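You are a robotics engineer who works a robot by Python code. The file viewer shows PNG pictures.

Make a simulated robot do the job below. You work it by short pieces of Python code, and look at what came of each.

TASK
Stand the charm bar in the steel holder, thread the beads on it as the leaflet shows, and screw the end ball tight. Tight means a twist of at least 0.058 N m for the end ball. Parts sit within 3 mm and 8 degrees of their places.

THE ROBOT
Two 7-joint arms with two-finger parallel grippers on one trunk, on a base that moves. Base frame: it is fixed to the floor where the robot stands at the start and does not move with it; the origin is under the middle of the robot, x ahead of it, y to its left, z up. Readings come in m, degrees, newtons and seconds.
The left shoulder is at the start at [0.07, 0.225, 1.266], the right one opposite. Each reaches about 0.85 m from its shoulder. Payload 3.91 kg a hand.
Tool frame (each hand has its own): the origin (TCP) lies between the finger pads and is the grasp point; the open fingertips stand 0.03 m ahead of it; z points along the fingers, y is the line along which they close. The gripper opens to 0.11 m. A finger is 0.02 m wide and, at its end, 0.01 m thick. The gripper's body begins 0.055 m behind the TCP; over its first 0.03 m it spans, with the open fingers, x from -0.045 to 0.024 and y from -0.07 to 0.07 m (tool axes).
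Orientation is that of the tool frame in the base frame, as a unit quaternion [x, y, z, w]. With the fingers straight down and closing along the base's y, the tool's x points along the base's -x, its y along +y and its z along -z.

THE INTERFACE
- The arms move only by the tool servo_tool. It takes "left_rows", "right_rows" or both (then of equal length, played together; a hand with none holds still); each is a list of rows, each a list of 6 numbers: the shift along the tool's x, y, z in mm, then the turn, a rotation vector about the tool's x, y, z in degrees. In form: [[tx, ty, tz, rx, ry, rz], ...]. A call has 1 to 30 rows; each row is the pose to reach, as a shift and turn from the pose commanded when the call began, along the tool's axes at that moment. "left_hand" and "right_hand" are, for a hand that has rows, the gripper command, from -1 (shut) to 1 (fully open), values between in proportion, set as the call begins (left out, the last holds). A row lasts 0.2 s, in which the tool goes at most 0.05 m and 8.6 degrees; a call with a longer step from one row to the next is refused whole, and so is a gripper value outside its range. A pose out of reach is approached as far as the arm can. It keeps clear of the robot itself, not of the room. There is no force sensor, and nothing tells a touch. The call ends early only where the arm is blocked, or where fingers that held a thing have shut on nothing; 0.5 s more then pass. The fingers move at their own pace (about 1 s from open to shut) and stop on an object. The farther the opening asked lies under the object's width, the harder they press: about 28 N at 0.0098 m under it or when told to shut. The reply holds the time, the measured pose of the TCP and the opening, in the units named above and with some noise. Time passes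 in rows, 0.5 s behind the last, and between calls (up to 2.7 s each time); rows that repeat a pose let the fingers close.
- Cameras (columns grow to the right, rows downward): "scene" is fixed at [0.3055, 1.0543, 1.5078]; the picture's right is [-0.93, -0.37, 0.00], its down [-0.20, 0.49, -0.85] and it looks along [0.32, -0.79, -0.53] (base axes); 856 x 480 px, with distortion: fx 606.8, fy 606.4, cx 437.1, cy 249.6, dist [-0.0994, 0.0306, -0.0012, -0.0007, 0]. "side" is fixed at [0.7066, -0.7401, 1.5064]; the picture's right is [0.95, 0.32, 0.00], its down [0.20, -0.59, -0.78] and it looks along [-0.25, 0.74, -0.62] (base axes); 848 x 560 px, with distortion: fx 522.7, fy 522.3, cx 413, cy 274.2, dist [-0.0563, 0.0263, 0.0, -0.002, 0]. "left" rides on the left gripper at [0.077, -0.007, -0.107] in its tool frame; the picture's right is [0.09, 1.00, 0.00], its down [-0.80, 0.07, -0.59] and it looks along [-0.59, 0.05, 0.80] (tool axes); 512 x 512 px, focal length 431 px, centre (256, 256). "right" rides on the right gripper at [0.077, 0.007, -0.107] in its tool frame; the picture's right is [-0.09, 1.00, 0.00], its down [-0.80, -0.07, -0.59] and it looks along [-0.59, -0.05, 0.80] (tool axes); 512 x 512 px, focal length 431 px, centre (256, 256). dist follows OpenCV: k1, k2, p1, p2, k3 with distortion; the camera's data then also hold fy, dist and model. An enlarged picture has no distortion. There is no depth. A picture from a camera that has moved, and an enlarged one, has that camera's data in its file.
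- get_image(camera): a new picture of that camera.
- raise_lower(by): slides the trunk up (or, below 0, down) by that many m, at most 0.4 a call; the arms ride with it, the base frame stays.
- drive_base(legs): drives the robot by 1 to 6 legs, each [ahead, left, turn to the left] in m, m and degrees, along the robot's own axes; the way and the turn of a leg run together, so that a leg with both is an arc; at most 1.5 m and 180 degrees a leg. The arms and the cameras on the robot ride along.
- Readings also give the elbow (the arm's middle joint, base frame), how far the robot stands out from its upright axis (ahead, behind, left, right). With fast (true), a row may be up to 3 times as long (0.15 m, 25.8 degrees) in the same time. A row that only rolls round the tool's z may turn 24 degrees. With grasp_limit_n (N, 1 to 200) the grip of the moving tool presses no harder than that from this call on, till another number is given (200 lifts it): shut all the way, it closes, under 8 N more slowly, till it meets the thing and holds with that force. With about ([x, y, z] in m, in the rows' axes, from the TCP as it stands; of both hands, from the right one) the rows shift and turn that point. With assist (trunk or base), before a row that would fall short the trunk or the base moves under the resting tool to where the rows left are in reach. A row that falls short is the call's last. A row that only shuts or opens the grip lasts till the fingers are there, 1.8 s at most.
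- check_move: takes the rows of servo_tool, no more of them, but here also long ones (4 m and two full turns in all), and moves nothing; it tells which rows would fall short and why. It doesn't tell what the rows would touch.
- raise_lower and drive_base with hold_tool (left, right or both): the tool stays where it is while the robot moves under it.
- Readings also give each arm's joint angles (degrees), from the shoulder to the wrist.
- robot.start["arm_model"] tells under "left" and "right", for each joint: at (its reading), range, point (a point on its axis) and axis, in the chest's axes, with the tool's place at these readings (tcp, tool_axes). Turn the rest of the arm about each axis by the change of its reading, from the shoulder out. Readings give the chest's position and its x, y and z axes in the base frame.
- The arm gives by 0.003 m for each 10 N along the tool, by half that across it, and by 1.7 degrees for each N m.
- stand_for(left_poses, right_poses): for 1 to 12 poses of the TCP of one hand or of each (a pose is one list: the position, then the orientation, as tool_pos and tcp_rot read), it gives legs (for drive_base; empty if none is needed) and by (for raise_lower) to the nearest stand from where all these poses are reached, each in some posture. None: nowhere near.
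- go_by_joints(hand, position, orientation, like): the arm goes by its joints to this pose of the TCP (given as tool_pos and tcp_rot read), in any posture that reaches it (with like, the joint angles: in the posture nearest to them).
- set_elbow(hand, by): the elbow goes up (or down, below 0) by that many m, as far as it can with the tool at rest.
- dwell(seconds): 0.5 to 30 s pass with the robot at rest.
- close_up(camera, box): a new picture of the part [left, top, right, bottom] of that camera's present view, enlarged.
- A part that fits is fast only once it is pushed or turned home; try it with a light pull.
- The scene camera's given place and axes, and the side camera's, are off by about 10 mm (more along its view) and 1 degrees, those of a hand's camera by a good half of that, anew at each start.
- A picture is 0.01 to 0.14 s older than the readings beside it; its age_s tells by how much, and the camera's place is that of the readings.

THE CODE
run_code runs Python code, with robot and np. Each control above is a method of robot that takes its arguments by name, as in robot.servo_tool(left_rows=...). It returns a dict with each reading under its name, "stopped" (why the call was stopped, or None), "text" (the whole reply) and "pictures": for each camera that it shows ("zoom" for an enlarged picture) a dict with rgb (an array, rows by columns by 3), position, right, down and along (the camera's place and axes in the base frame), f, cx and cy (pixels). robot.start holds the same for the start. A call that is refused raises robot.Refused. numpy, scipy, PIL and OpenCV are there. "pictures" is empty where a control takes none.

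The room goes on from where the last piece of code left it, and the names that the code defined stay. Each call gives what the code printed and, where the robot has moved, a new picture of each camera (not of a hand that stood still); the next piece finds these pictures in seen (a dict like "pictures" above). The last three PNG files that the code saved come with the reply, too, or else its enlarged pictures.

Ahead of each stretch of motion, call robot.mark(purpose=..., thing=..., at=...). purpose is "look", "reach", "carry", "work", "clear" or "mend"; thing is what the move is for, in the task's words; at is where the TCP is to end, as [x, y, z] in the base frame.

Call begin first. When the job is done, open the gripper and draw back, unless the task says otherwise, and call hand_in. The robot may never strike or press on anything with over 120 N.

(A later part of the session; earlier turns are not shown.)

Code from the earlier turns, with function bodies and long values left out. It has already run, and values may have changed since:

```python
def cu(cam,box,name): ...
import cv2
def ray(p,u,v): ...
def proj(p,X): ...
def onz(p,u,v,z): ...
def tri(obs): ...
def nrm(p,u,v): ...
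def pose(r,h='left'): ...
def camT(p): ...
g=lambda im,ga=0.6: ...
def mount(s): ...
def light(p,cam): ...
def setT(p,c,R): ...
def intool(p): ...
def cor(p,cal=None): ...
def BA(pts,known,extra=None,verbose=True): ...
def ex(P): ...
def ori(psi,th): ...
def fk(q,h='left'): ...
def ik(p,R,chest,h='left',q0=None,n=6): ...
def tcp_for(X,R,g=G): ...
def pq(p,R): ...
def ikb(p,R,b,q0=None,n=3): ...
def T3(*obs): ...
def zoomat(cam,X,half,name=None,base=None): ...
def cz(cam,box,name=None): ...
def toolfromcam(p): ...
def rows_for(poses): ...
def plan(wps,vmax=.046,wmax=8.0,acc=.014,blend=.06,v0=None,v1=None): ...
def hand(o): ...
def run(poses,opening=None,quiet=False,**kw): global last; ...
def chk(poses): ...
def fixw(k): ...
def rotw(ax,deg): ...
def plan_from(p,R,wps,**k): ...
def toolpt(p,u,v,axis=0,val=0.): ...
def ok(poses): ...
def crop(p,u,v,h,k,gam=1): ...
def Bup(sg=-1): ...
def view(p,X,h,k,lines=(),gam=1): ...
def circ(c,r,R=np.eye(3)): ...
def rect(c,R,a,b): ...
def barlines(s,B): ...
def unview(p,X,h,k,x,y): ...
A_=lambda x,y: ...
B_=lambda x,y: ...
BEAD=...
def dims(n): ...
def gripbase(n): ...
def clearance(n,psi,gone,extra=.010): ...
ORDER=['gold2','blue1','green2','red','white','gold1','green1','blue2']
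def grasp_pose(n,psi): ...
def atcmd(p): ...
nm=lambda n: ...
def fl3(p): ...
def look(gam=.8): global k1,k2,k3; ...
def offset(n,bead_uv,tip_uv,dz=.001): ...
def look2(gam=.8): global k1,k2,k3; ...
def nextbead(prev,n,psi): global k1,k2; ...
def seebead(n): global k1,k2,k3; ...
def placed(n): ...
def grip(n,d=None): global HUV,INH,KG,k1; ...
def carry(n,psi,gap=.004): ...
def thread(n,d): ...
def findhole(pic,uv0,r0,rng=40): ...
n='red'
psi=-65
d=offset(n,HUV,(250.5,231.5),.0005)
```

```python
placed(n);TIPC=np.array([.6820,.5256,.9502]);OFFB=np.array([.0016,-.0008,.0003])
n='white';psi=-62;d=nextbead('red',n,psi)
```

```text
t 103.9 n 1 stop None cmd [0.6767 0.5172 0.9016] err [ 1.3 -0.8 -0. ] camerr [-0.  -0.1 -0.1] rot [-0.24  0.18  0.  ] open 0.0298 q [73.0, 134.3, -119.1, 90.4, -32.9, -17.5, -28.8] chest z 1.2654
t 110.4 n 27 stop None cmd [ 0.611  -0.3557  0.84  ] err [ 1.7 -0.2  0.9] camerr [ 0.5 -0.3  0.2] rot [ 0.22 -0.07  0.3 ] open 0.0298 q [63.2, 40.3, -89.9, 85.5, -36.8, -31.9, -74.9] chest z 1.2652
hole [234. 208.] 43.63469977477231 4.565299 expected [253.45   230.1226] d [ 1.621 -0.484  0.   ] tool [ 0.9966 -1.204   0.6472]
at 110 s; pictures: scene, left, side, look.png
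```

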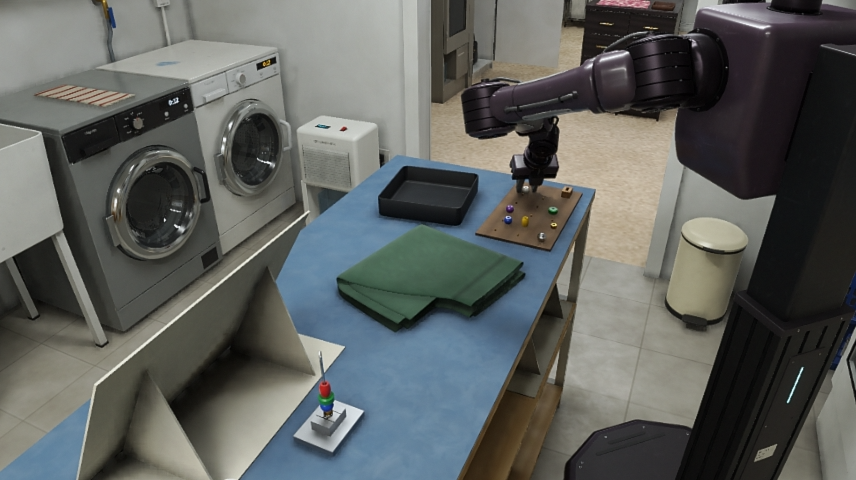

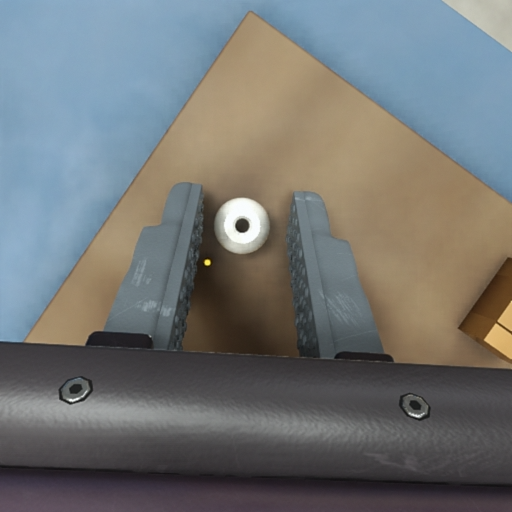

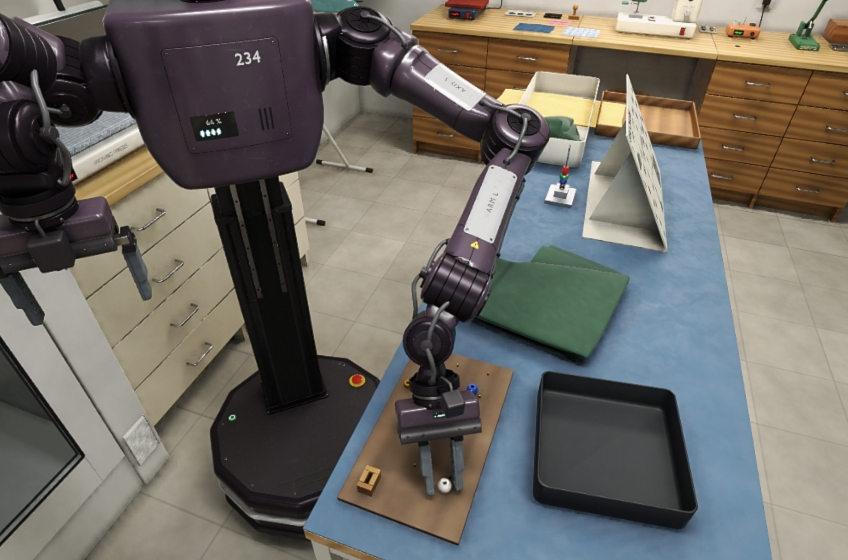

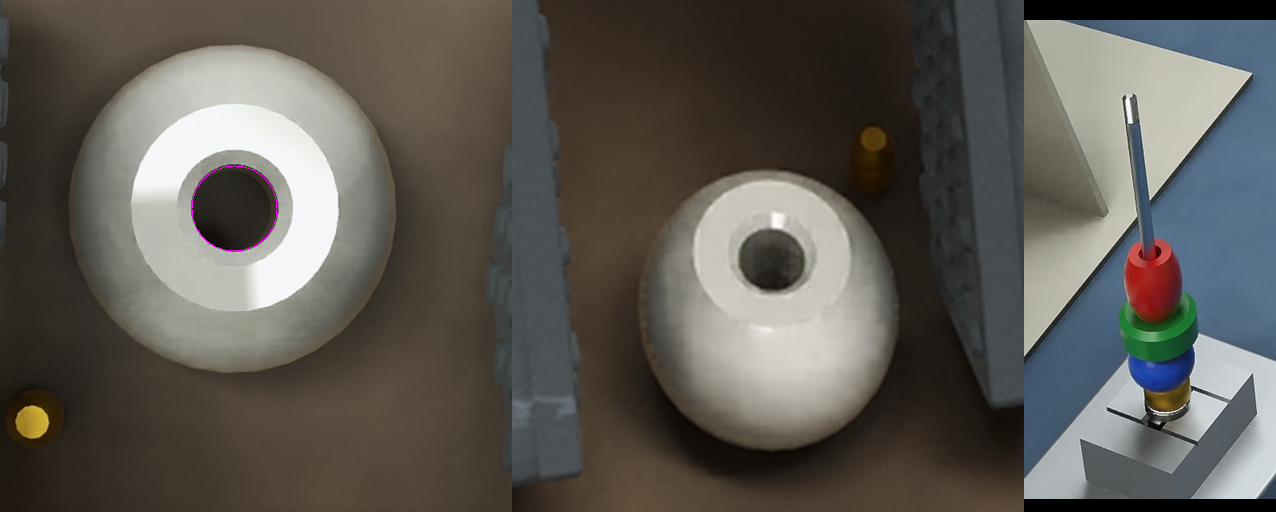

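```python
grip(n,d*.7);carry(n,psi);look()
```

```text
t 111.4 n 4 stop None cmd [ 0.6122 -0.3561  0.84  ] err [1.7 0.1 1. ] camerr [1.2 0.5 0.4] rot [0.34 0.1  0.22] open 0.0176 q [63.4, 40.2, -89.7, 85.1, -37.2, -31.6, -74.9] chest z 1.2652
held hole [252. 231.] 43.63469977477231 4.5601645 [253.45   230.1226]
t 117.8 n 27 stop None cmd [0.6764 0.5174 0.987 ] err [ 0.8  0.3 -0.1] camerr [-0.4 -0.3  0.4] rot [0.02 0.   0.05] open 0.0176 q [64.7, 142.0, -104.3, 97.0, -42.1, -13.4, -27.7] chest z 1.2667
at 118 s; pictures: scene, left, side, look.png
```

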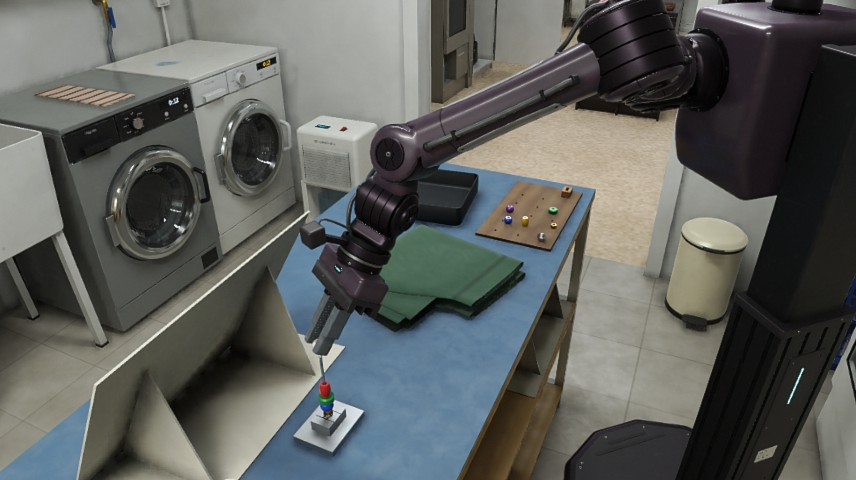

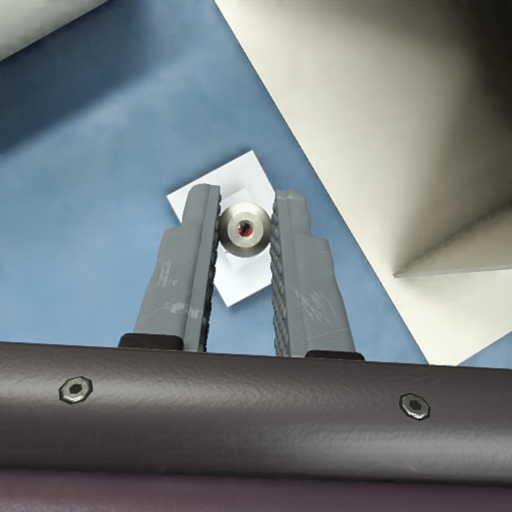

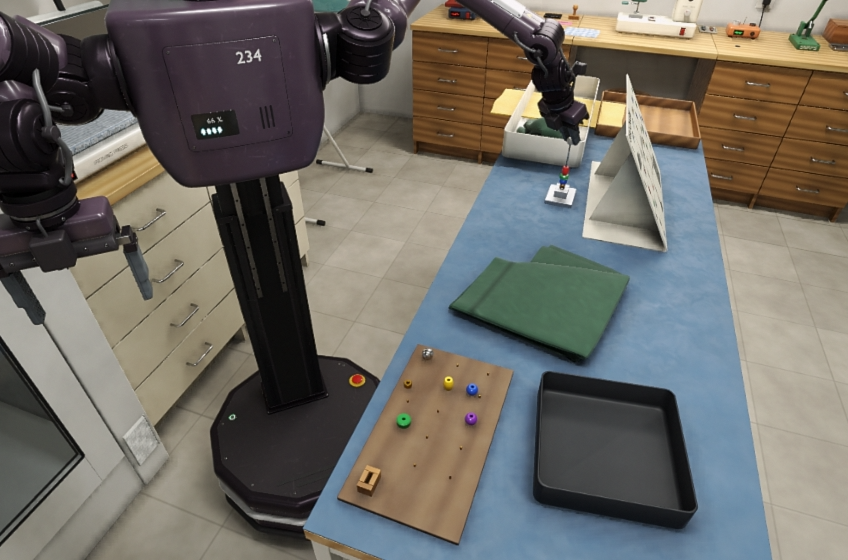

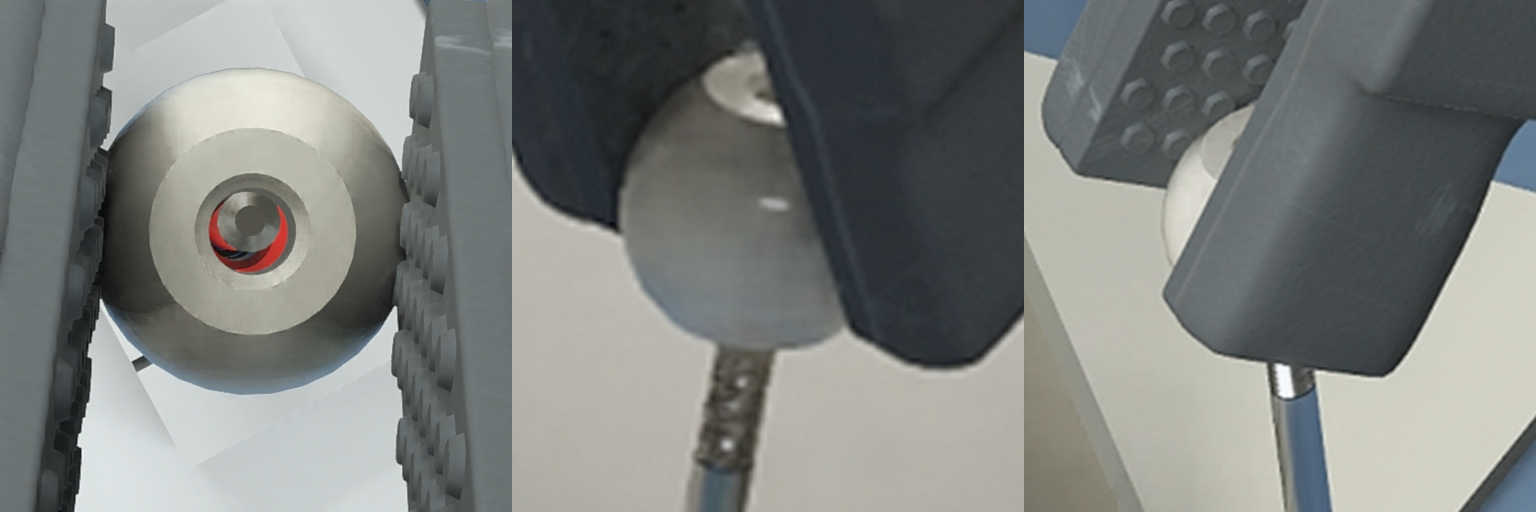

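```python
d=offset(n,HUV,(249.5,220.5),.0005);thread(n,d*.7);look2()
```

```text
bead [0.682  0.5256 0.9702] tip [0.6827 0.5261 0.9507] d [0.7347 0.4885 0.    ]
t 119.8 n 9 stop None cmd [0.6769 0.5178 0.9236] err [2.3 0.6 1.5] camerr [1.4 1.  0.4] rot [ 0.03 -0.2  -0.01] open 0.0176 q [70.2, 136.3, -115.1, 92.3, -34.9, -16.6, -28.4] chest z 1.2663
at 120 s; pictures: scene, left, side, look.png
```

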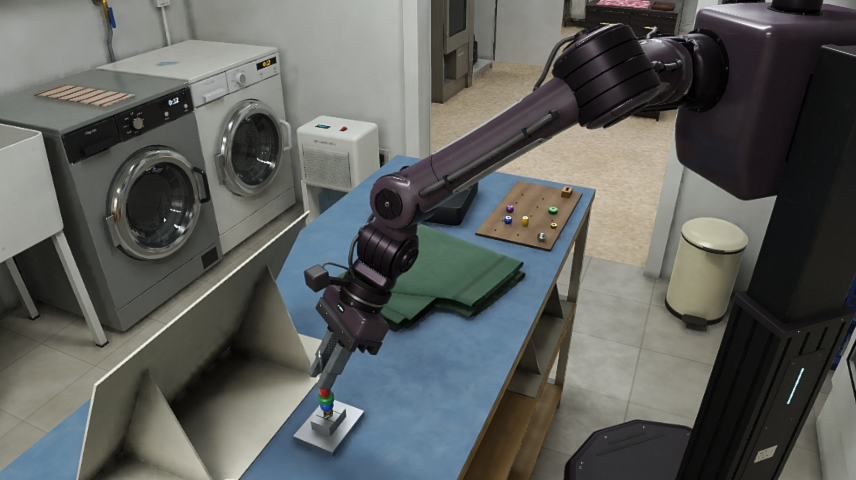

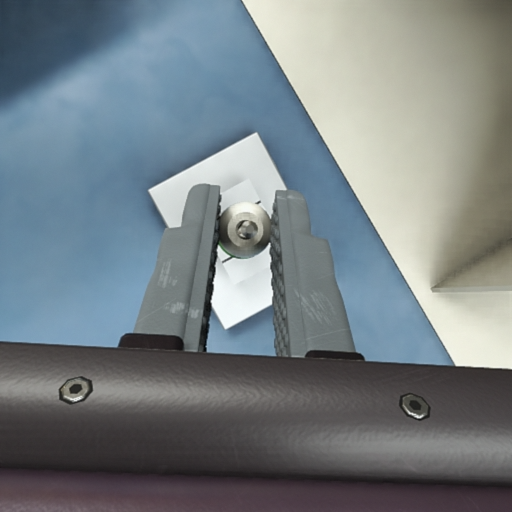

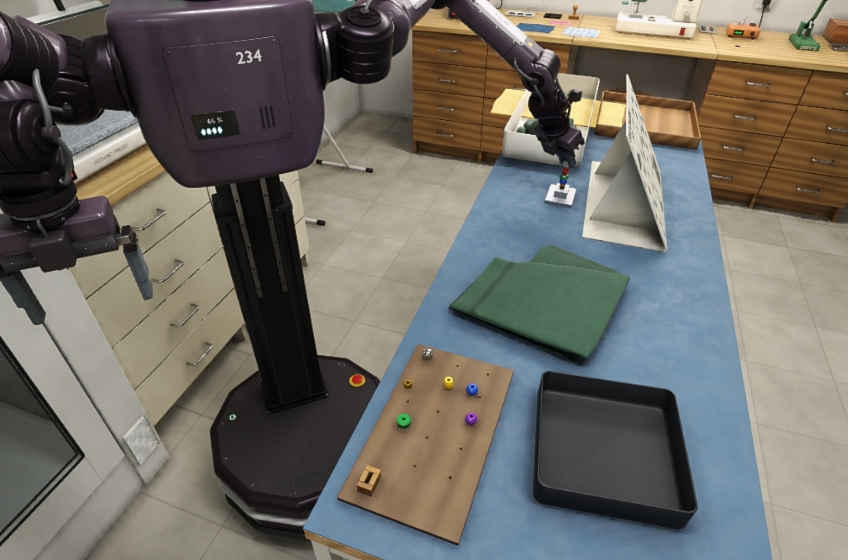

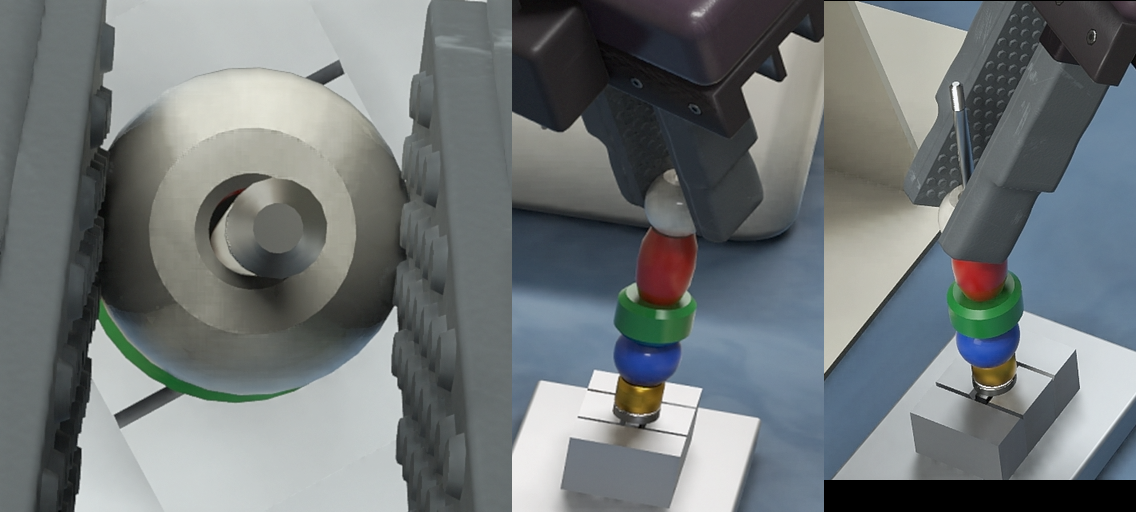

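```python
placed(n);TIPC=np.array([.6822,.5256,.9502]);OFFB=np.array([.0011,-.0006,.0003])
n='gold1';psi=-50;d=nextbead('white',n,psi)
```

```text
t 120.6 n 1 stop None cmd [0.6769 0.5178 0.9236] err [ 1.6  0.6 -0.3] camerr [ 0.3 -0.2  0.7] rot [ 0.05 -0.09 -0.04] open 0.0276 q [70.2, 136.3, -115.1, 92.4, -35.0, -16.7, -28.3] chest z 1.2663
t 126.6 n 25 stop None cmd [ 0.5001 -0.1981  0.8398] err [1.3 0.6 1.4] camerr [0.3 0.7 0.4] rot [-0.06  0.05  0.19] open 0.0276 q [53.4, 58.3, -96.6, 121.7, -29.1, -59.0, -60.8] chest z 1.2646
hole [240. 219.] 41.071428063973215 5.119969 expected [249.6823 239.099 ] d [ 1.2587 -0.4649  0.    ] tool [ 0.9772 -0.6654  0.6346]
at 127 s; pictures: scene, left, side, look.png
```

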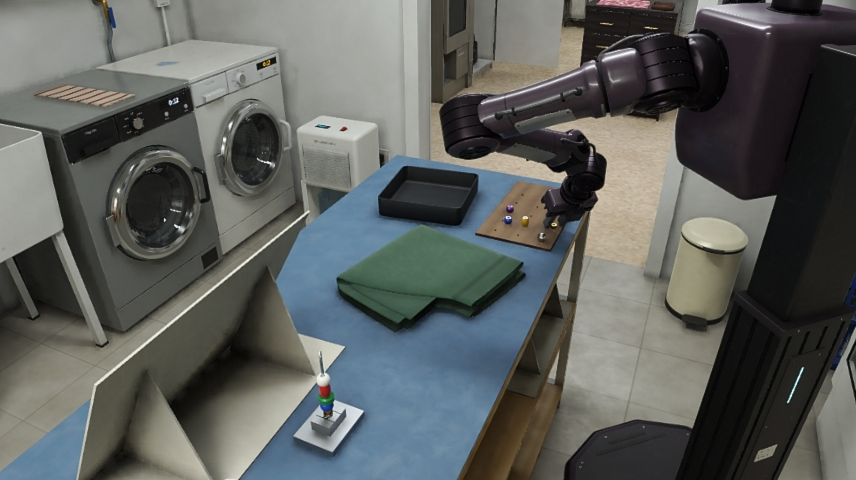

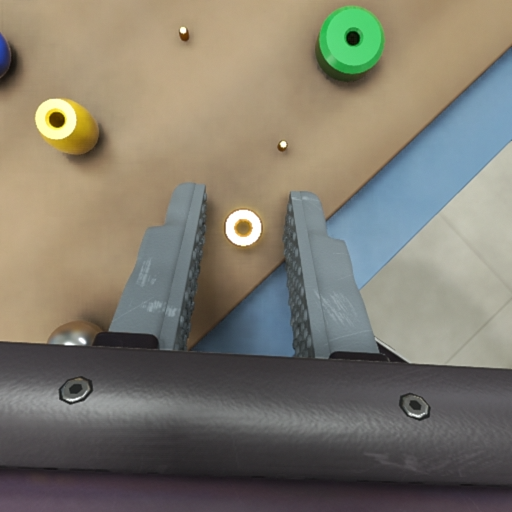

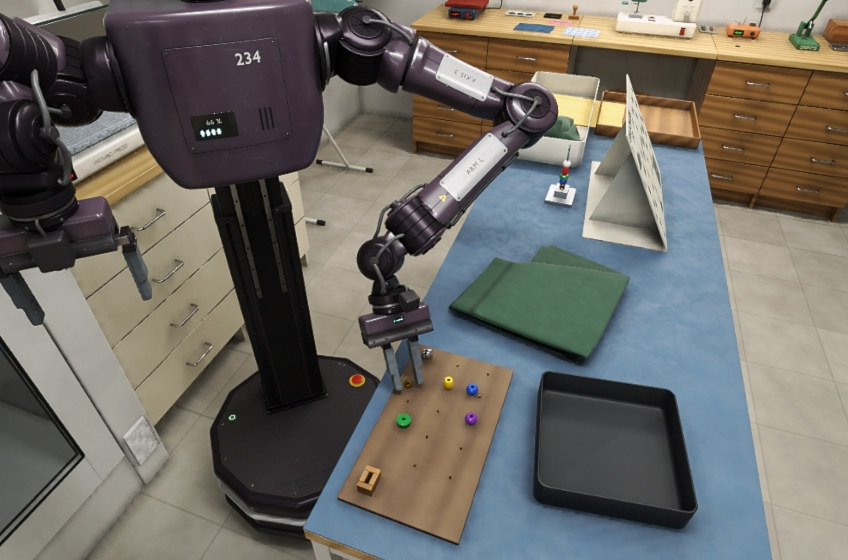

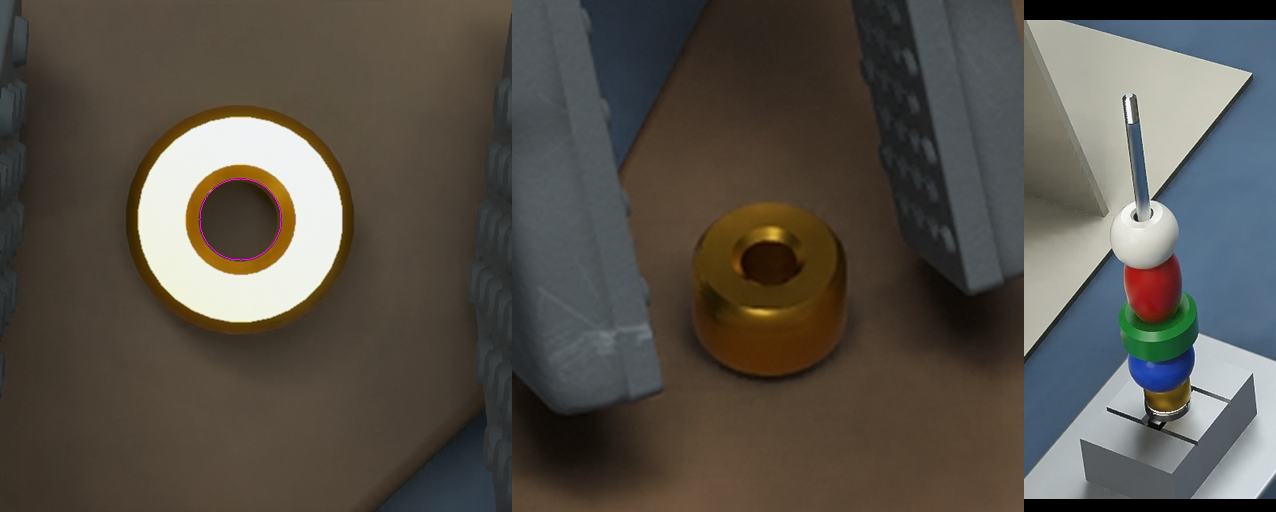

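```python
grip(n,d*.7);carry(n,psi);look()
```

```text
t 128.4 n 4 stop None cmd [ 0.501  -0.1985  0.8398] err [ 1.6 -0.1  0.6] camerr [-0.3  0.6 -1.7] rot [0.11 0.38 0.32] open 0.0126 q [53.4, 58.3, -96.3, 121.4, -29.6, -58.5, -60.5] chest z 1.2646
held hole [249. 242.] 41.071428063973215 5.206307 [249.6823 239.099 ]
t 134.5 n 25 stop None cmd [0.6769 0.518  0.9868] err [ 1.6 -0.3 -0. ] camerr [0.5 0.1 1.1] rot [-0.01 -0.04  0.1 ] open 0.0126 q [59.0, 140.6, -104.6, 97.1, -38.6, -11.0, -24.1] chest z 1.2666
at 134 s; pictures: scene, left, side, look.png
```

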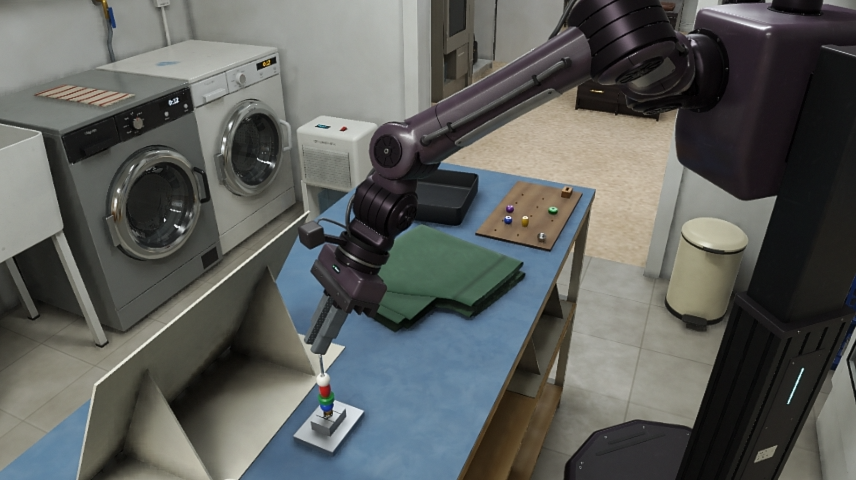

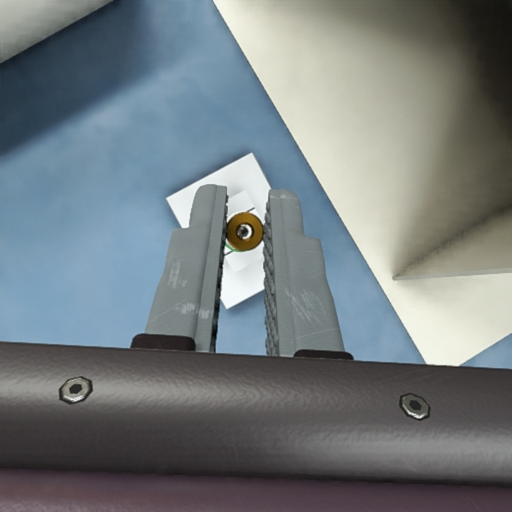

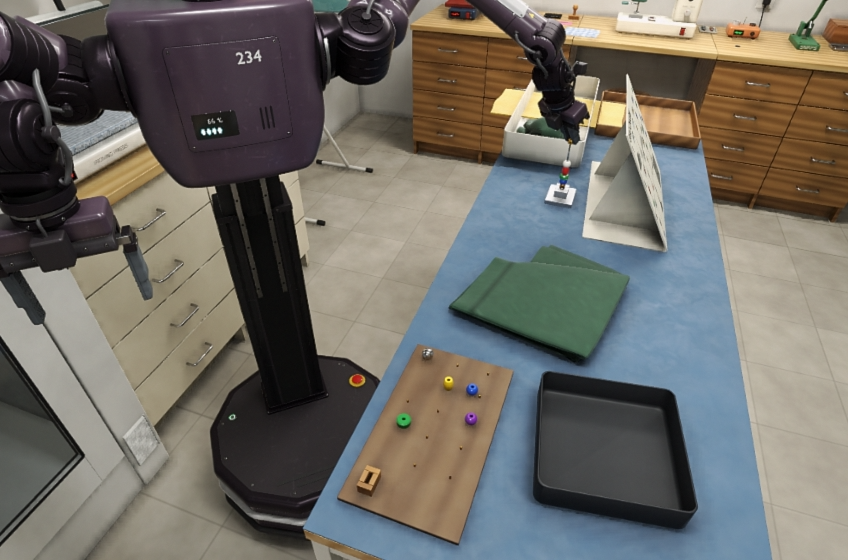

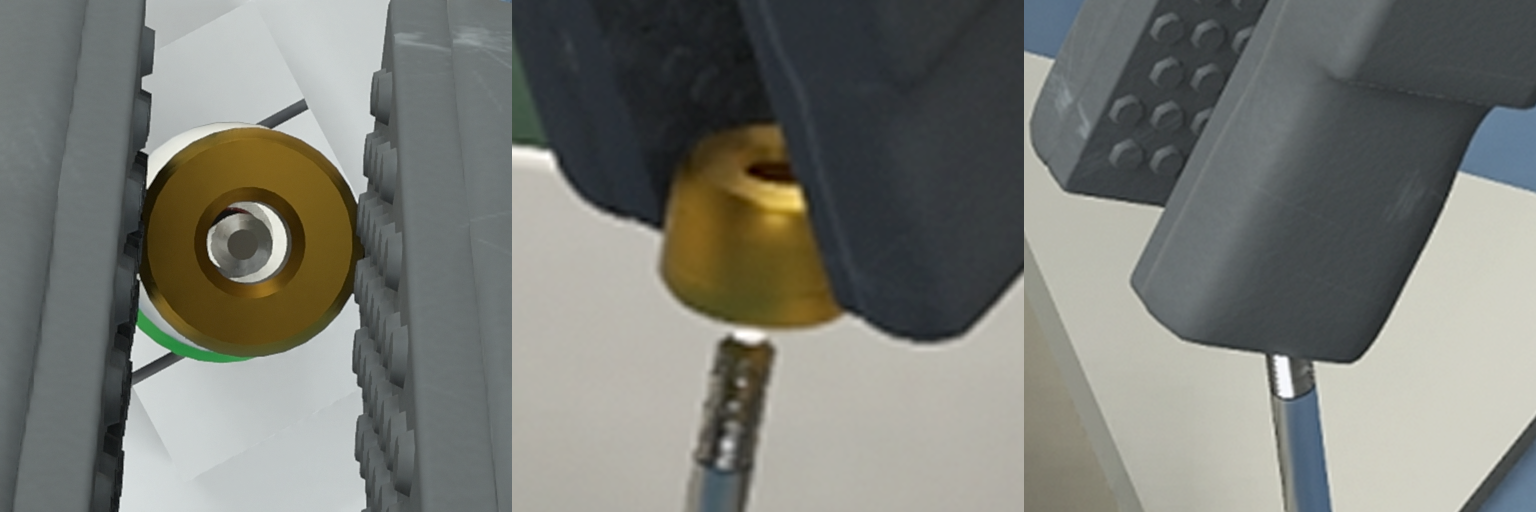

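```python
d=offset(n,HUV,(242.5,244),.0005);thread(n,d*.7);look2()
```

```text
bead [0.6822 0.5256 0.9632] tip [0.6821 0.5256 0.9507] d [-0.1377 -0.0491  0.    ]
t 136.3 n 8 stop None cmd [0.6768 0.518  0.9394] err [2.1 0.3 0.3] camerr [ 2.1 -1.   0.5] rot [ 0.05 -0.07  0.11] open 0.0126 q [63.2, 136.0, -112.5, 94.0, -33.6, -14.2, -24.3] chest z 1.2663
at 136 s; pictures: scene, left, side, look.png
```

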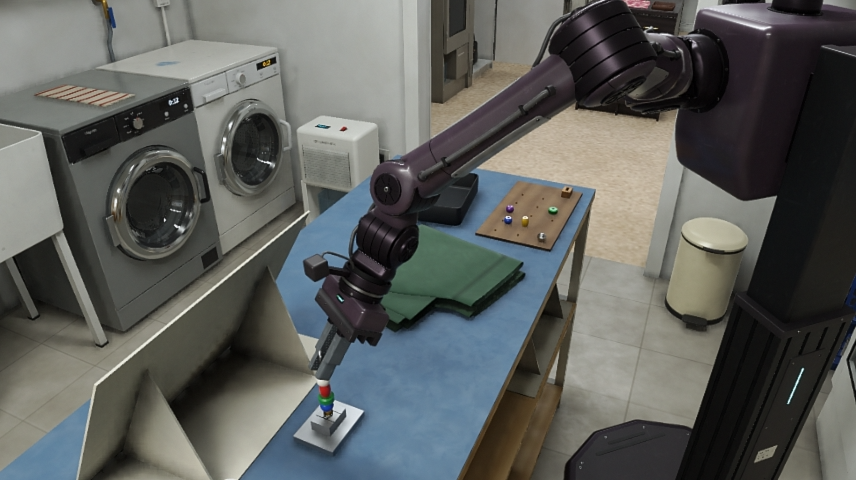

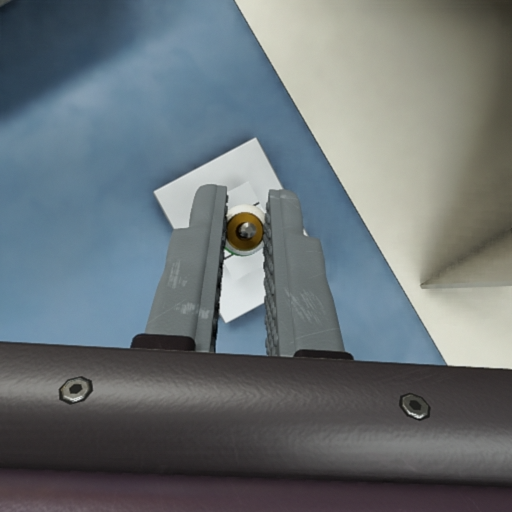

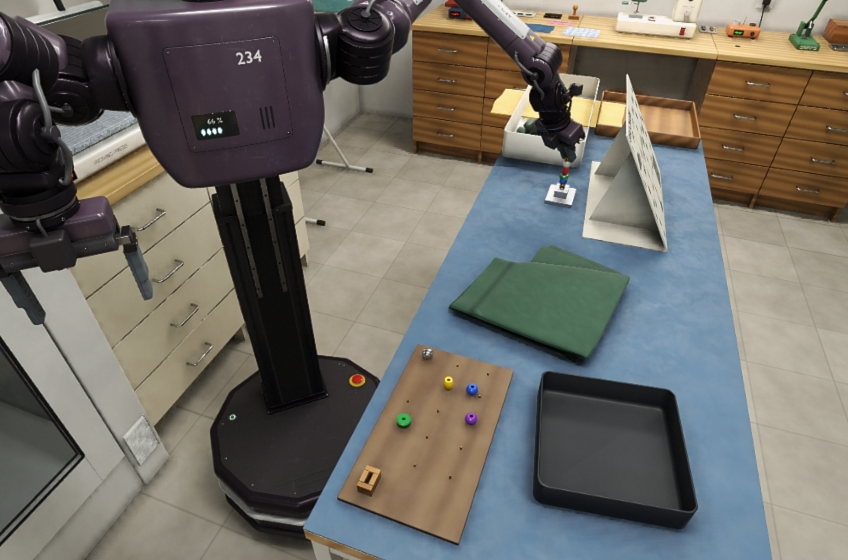

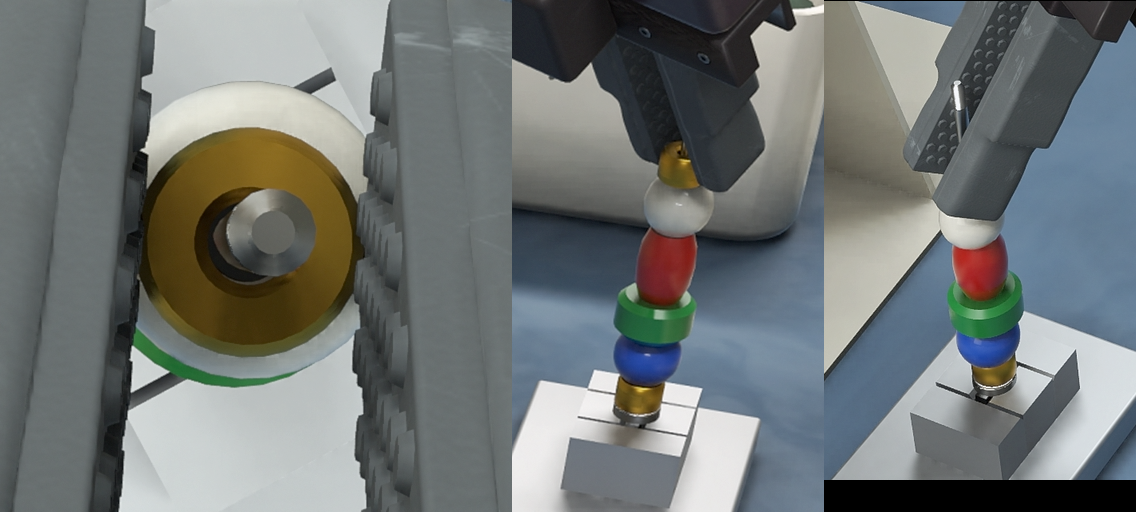

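```python
placed(n);OFFB=np.array([.0007,-.0006,.0003])
n='green1';psi=-45;d=nextbead('gold1',n,psi)
```

```text
t 137.0 n 1 stop None cmd [0.6768 0.518  0.9394] err [2.2 0.7 0.4] camerr [ 2.2 -0.5  0.5] rot [0.04 0.02 0.11] open 0.034 q [63.2, 135.9, -112.5, 93.9, -33.6, -14.0, -24.4] chest z 1.2663
t 143.1 n 26 stop None cmd [ 0.518  -0.2716  0.8398] err [ 3.2 -0.3 -0.6] camerr [ 2.  -0.4 -0.4] rot [0.22 0.08 0.27] open 0.034 q [59.2, 43.2, -93.0, 107.2, -48.1, -56.5, -41.7] chest z 1.2669
hole [255. 230.] 41.871981390959974 3.940516 expected [251.6279 230.516 ] d [-0.1077 -0.1705  0.    ] tool [0.0373 0.1967 0.0242]
at 143 s; pictures: scene, left, side, look.png
```

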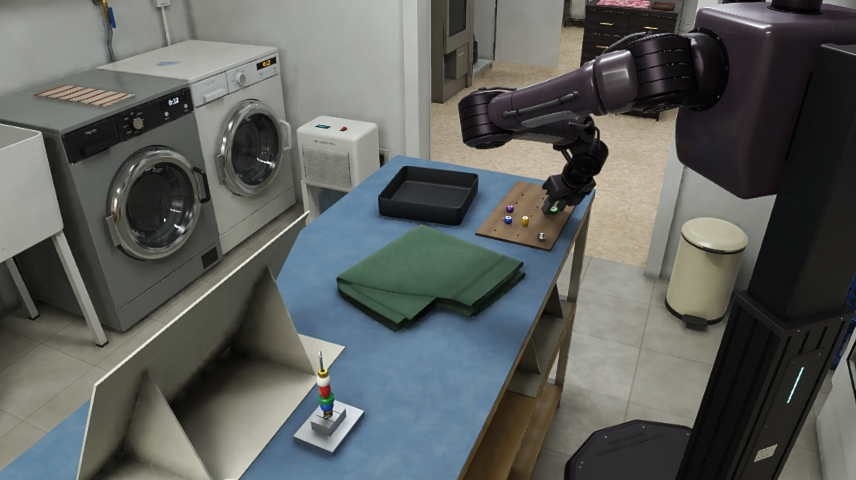

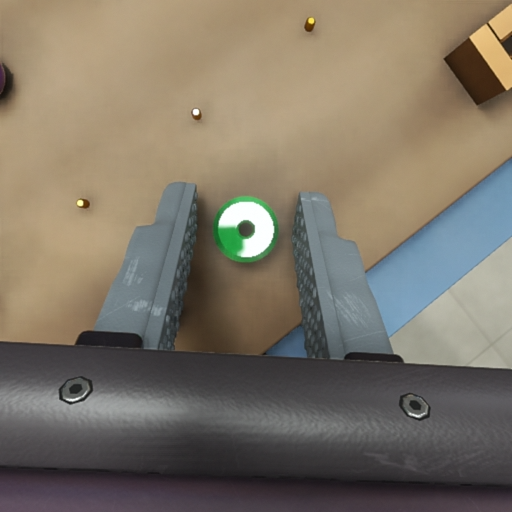

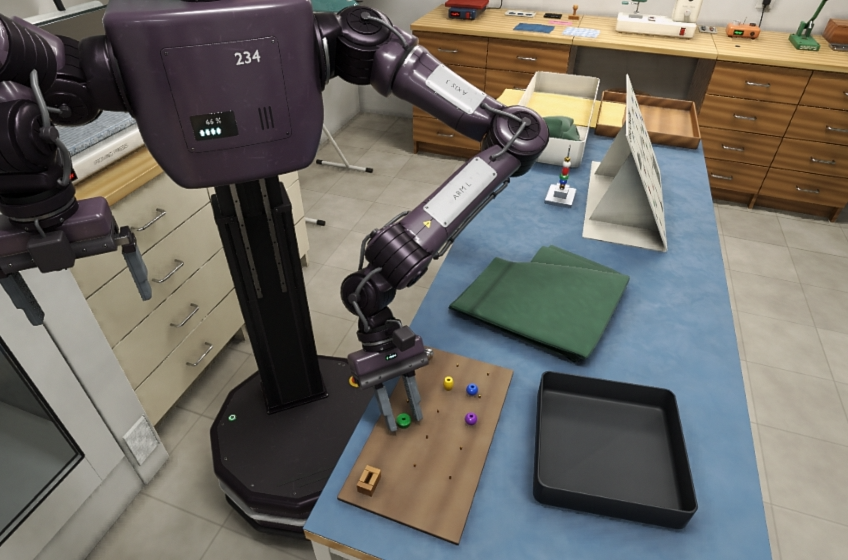

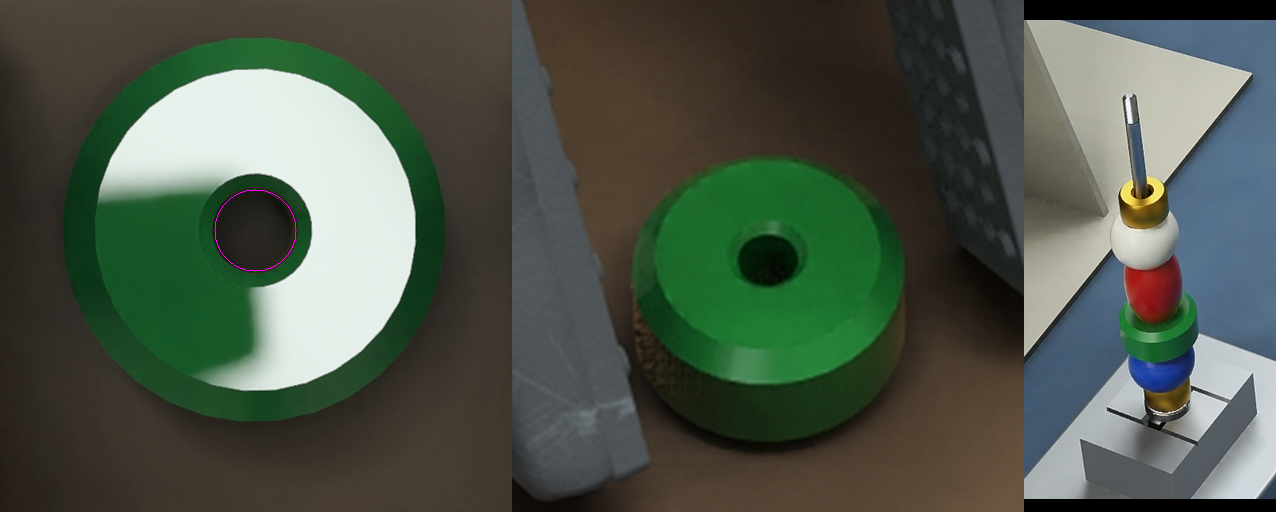

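```python
grip(n);carry(n,psi);look()
```

```text
t 144.3 n 1 stop None cmd [ 0.518  -0.2716  0.8398] err [2.5 0.3 0.5] camerr [2.  0.4 1.2] rot [0.02 0.02 0.41] open 0.0216 q [59.2, 43.4, -93.1, 107.4, -47.8, -56.5, -41.9] chest z 1.2669
held hole [252. 231.] 41.871981390959974 4.027122 [251.6279 230.516 ]
t 150.6 n 26 stop None cmd [0.6765 0.5175 0.9868] err [ 1.7 -0.5  0.4] camerr [ 1.7 -1.1 -0.7] rot [0.02 0.14 0.08] open 0.0216 q [61.3, 141.0, -104.4, 97.0, -40.2, -12.0, -25.6] chest z 1.2662
at 151 s; pictures: scene, left, side, look.png
```

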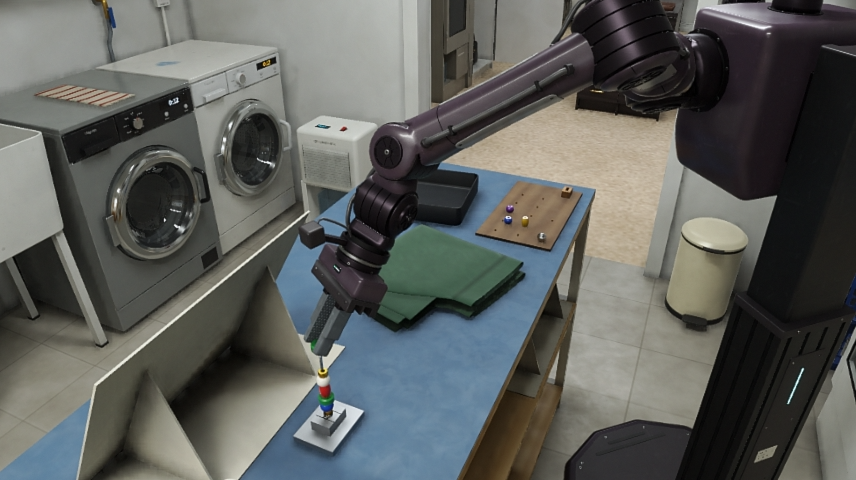

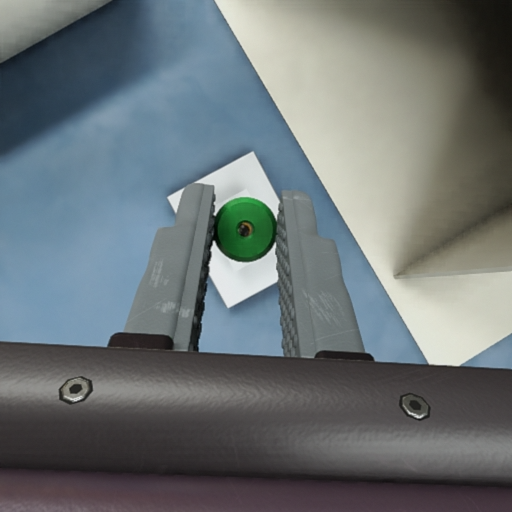

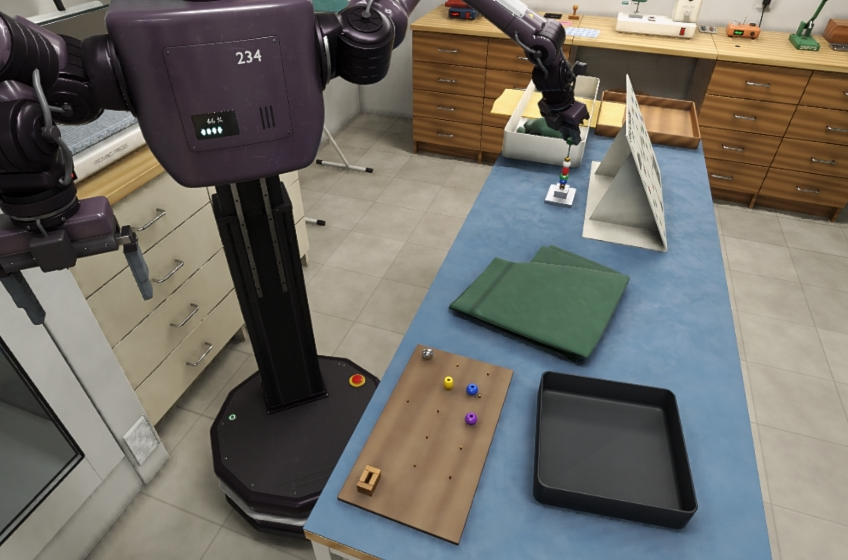

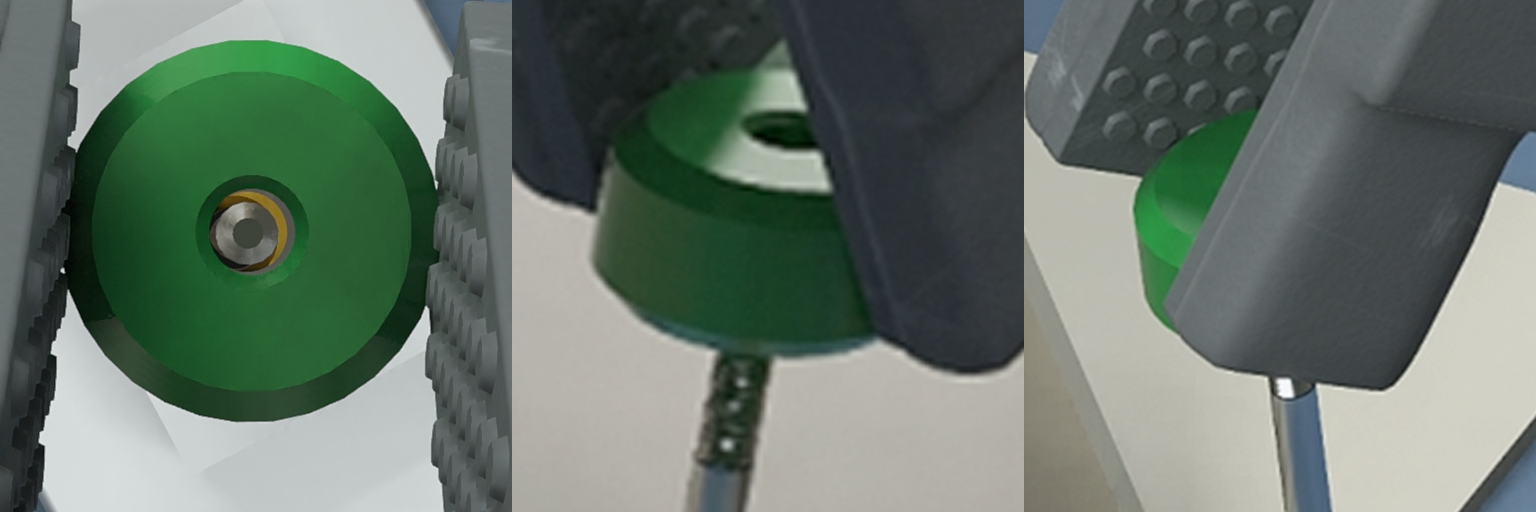

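```python
d=offset(n,HUV,(247,233.5),.0005);thread(n,d*.7);look2()
```

```text
bead [0.6822 0.5256 0.9662] tip [0.6823 0.5255 0.9507] d [ 0.0508 -0.1164  0.    ]
t 152.4 n 7 stop None cmd [0.6765 0.5174 0.9484] err [1.6 0.3 0.3] camerr [1.3 0.7 1.8] rot [0.09 0.12 0.07] open 0.0216 q [63.9, 137.2, -111.0, 94.7, -35.5, -14.3, -25.3] chest z 1.2662
at 152 s; pictures: scene, left, side, look.png
```

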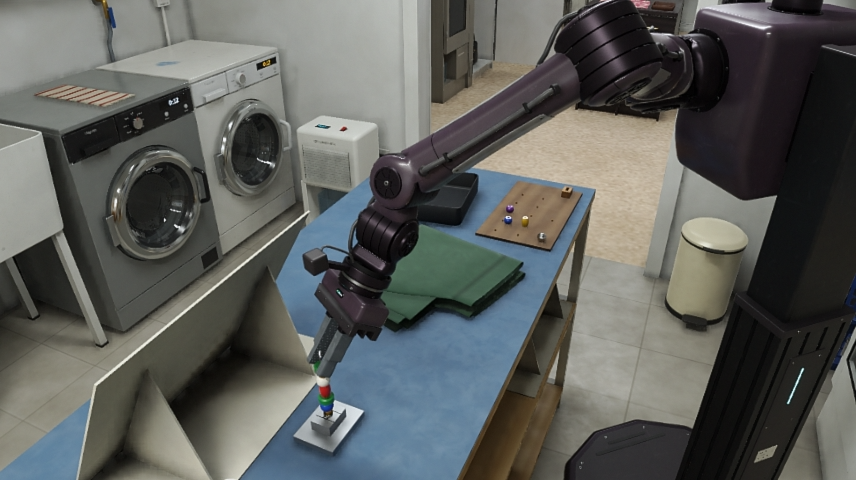

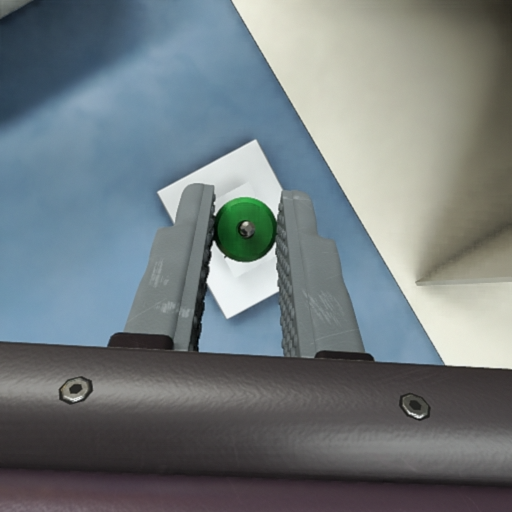

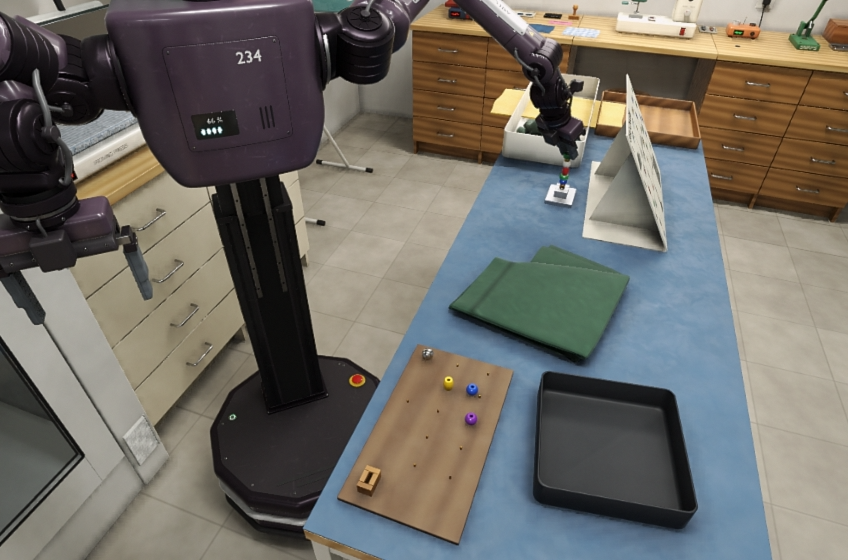

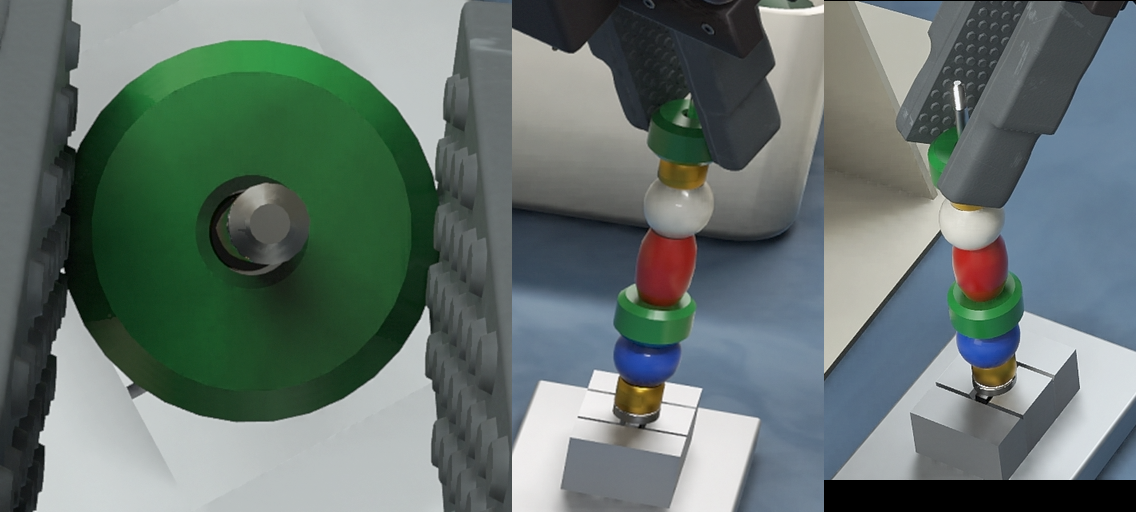

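```python
placed(n);OFFB=np.array([.001,-.0004,.0003]);print(clearance('blue2',-22,ORDER[:7],.012))
n='blue2';psi=-22;d=nextbead('green1',n,psi)
```

```text
(10.2, 'yellow')
t 153.1 n 1 stop None cmd [0.6765 0.5174 0.9484] err [ 1.7 -1.  -0.7] camerr [ 0.7 -1.4 -1. ] rot [0.14 0.16 0.08] open 0.032 q [63.8, 137.1, -110.9, 94.7, -35.7, -14.3, -25.2] chest z 1.2662
t 158.3 n 24 stop None cmd [ 0.6029 -0.1823  0.84  ] err [ 2.4 -1.1  1.1] camerr [ 1.6 -1.4 -0.2] rot [-0.15 -0.01  0.27] open 0.032 q [54.3, 55.6, -86.4, 109.3, -56.1, -58.6, -23.8] chest z 1.2655
hole [230. 231.] 42.934699774772305 4.8542194 expected [253.45   230.1226] d [0.368  1.2998 0.    ] tool [-0.1222 -1.343  -0.0793]
at 158 s; pictures: scene, left, side, look.png
```

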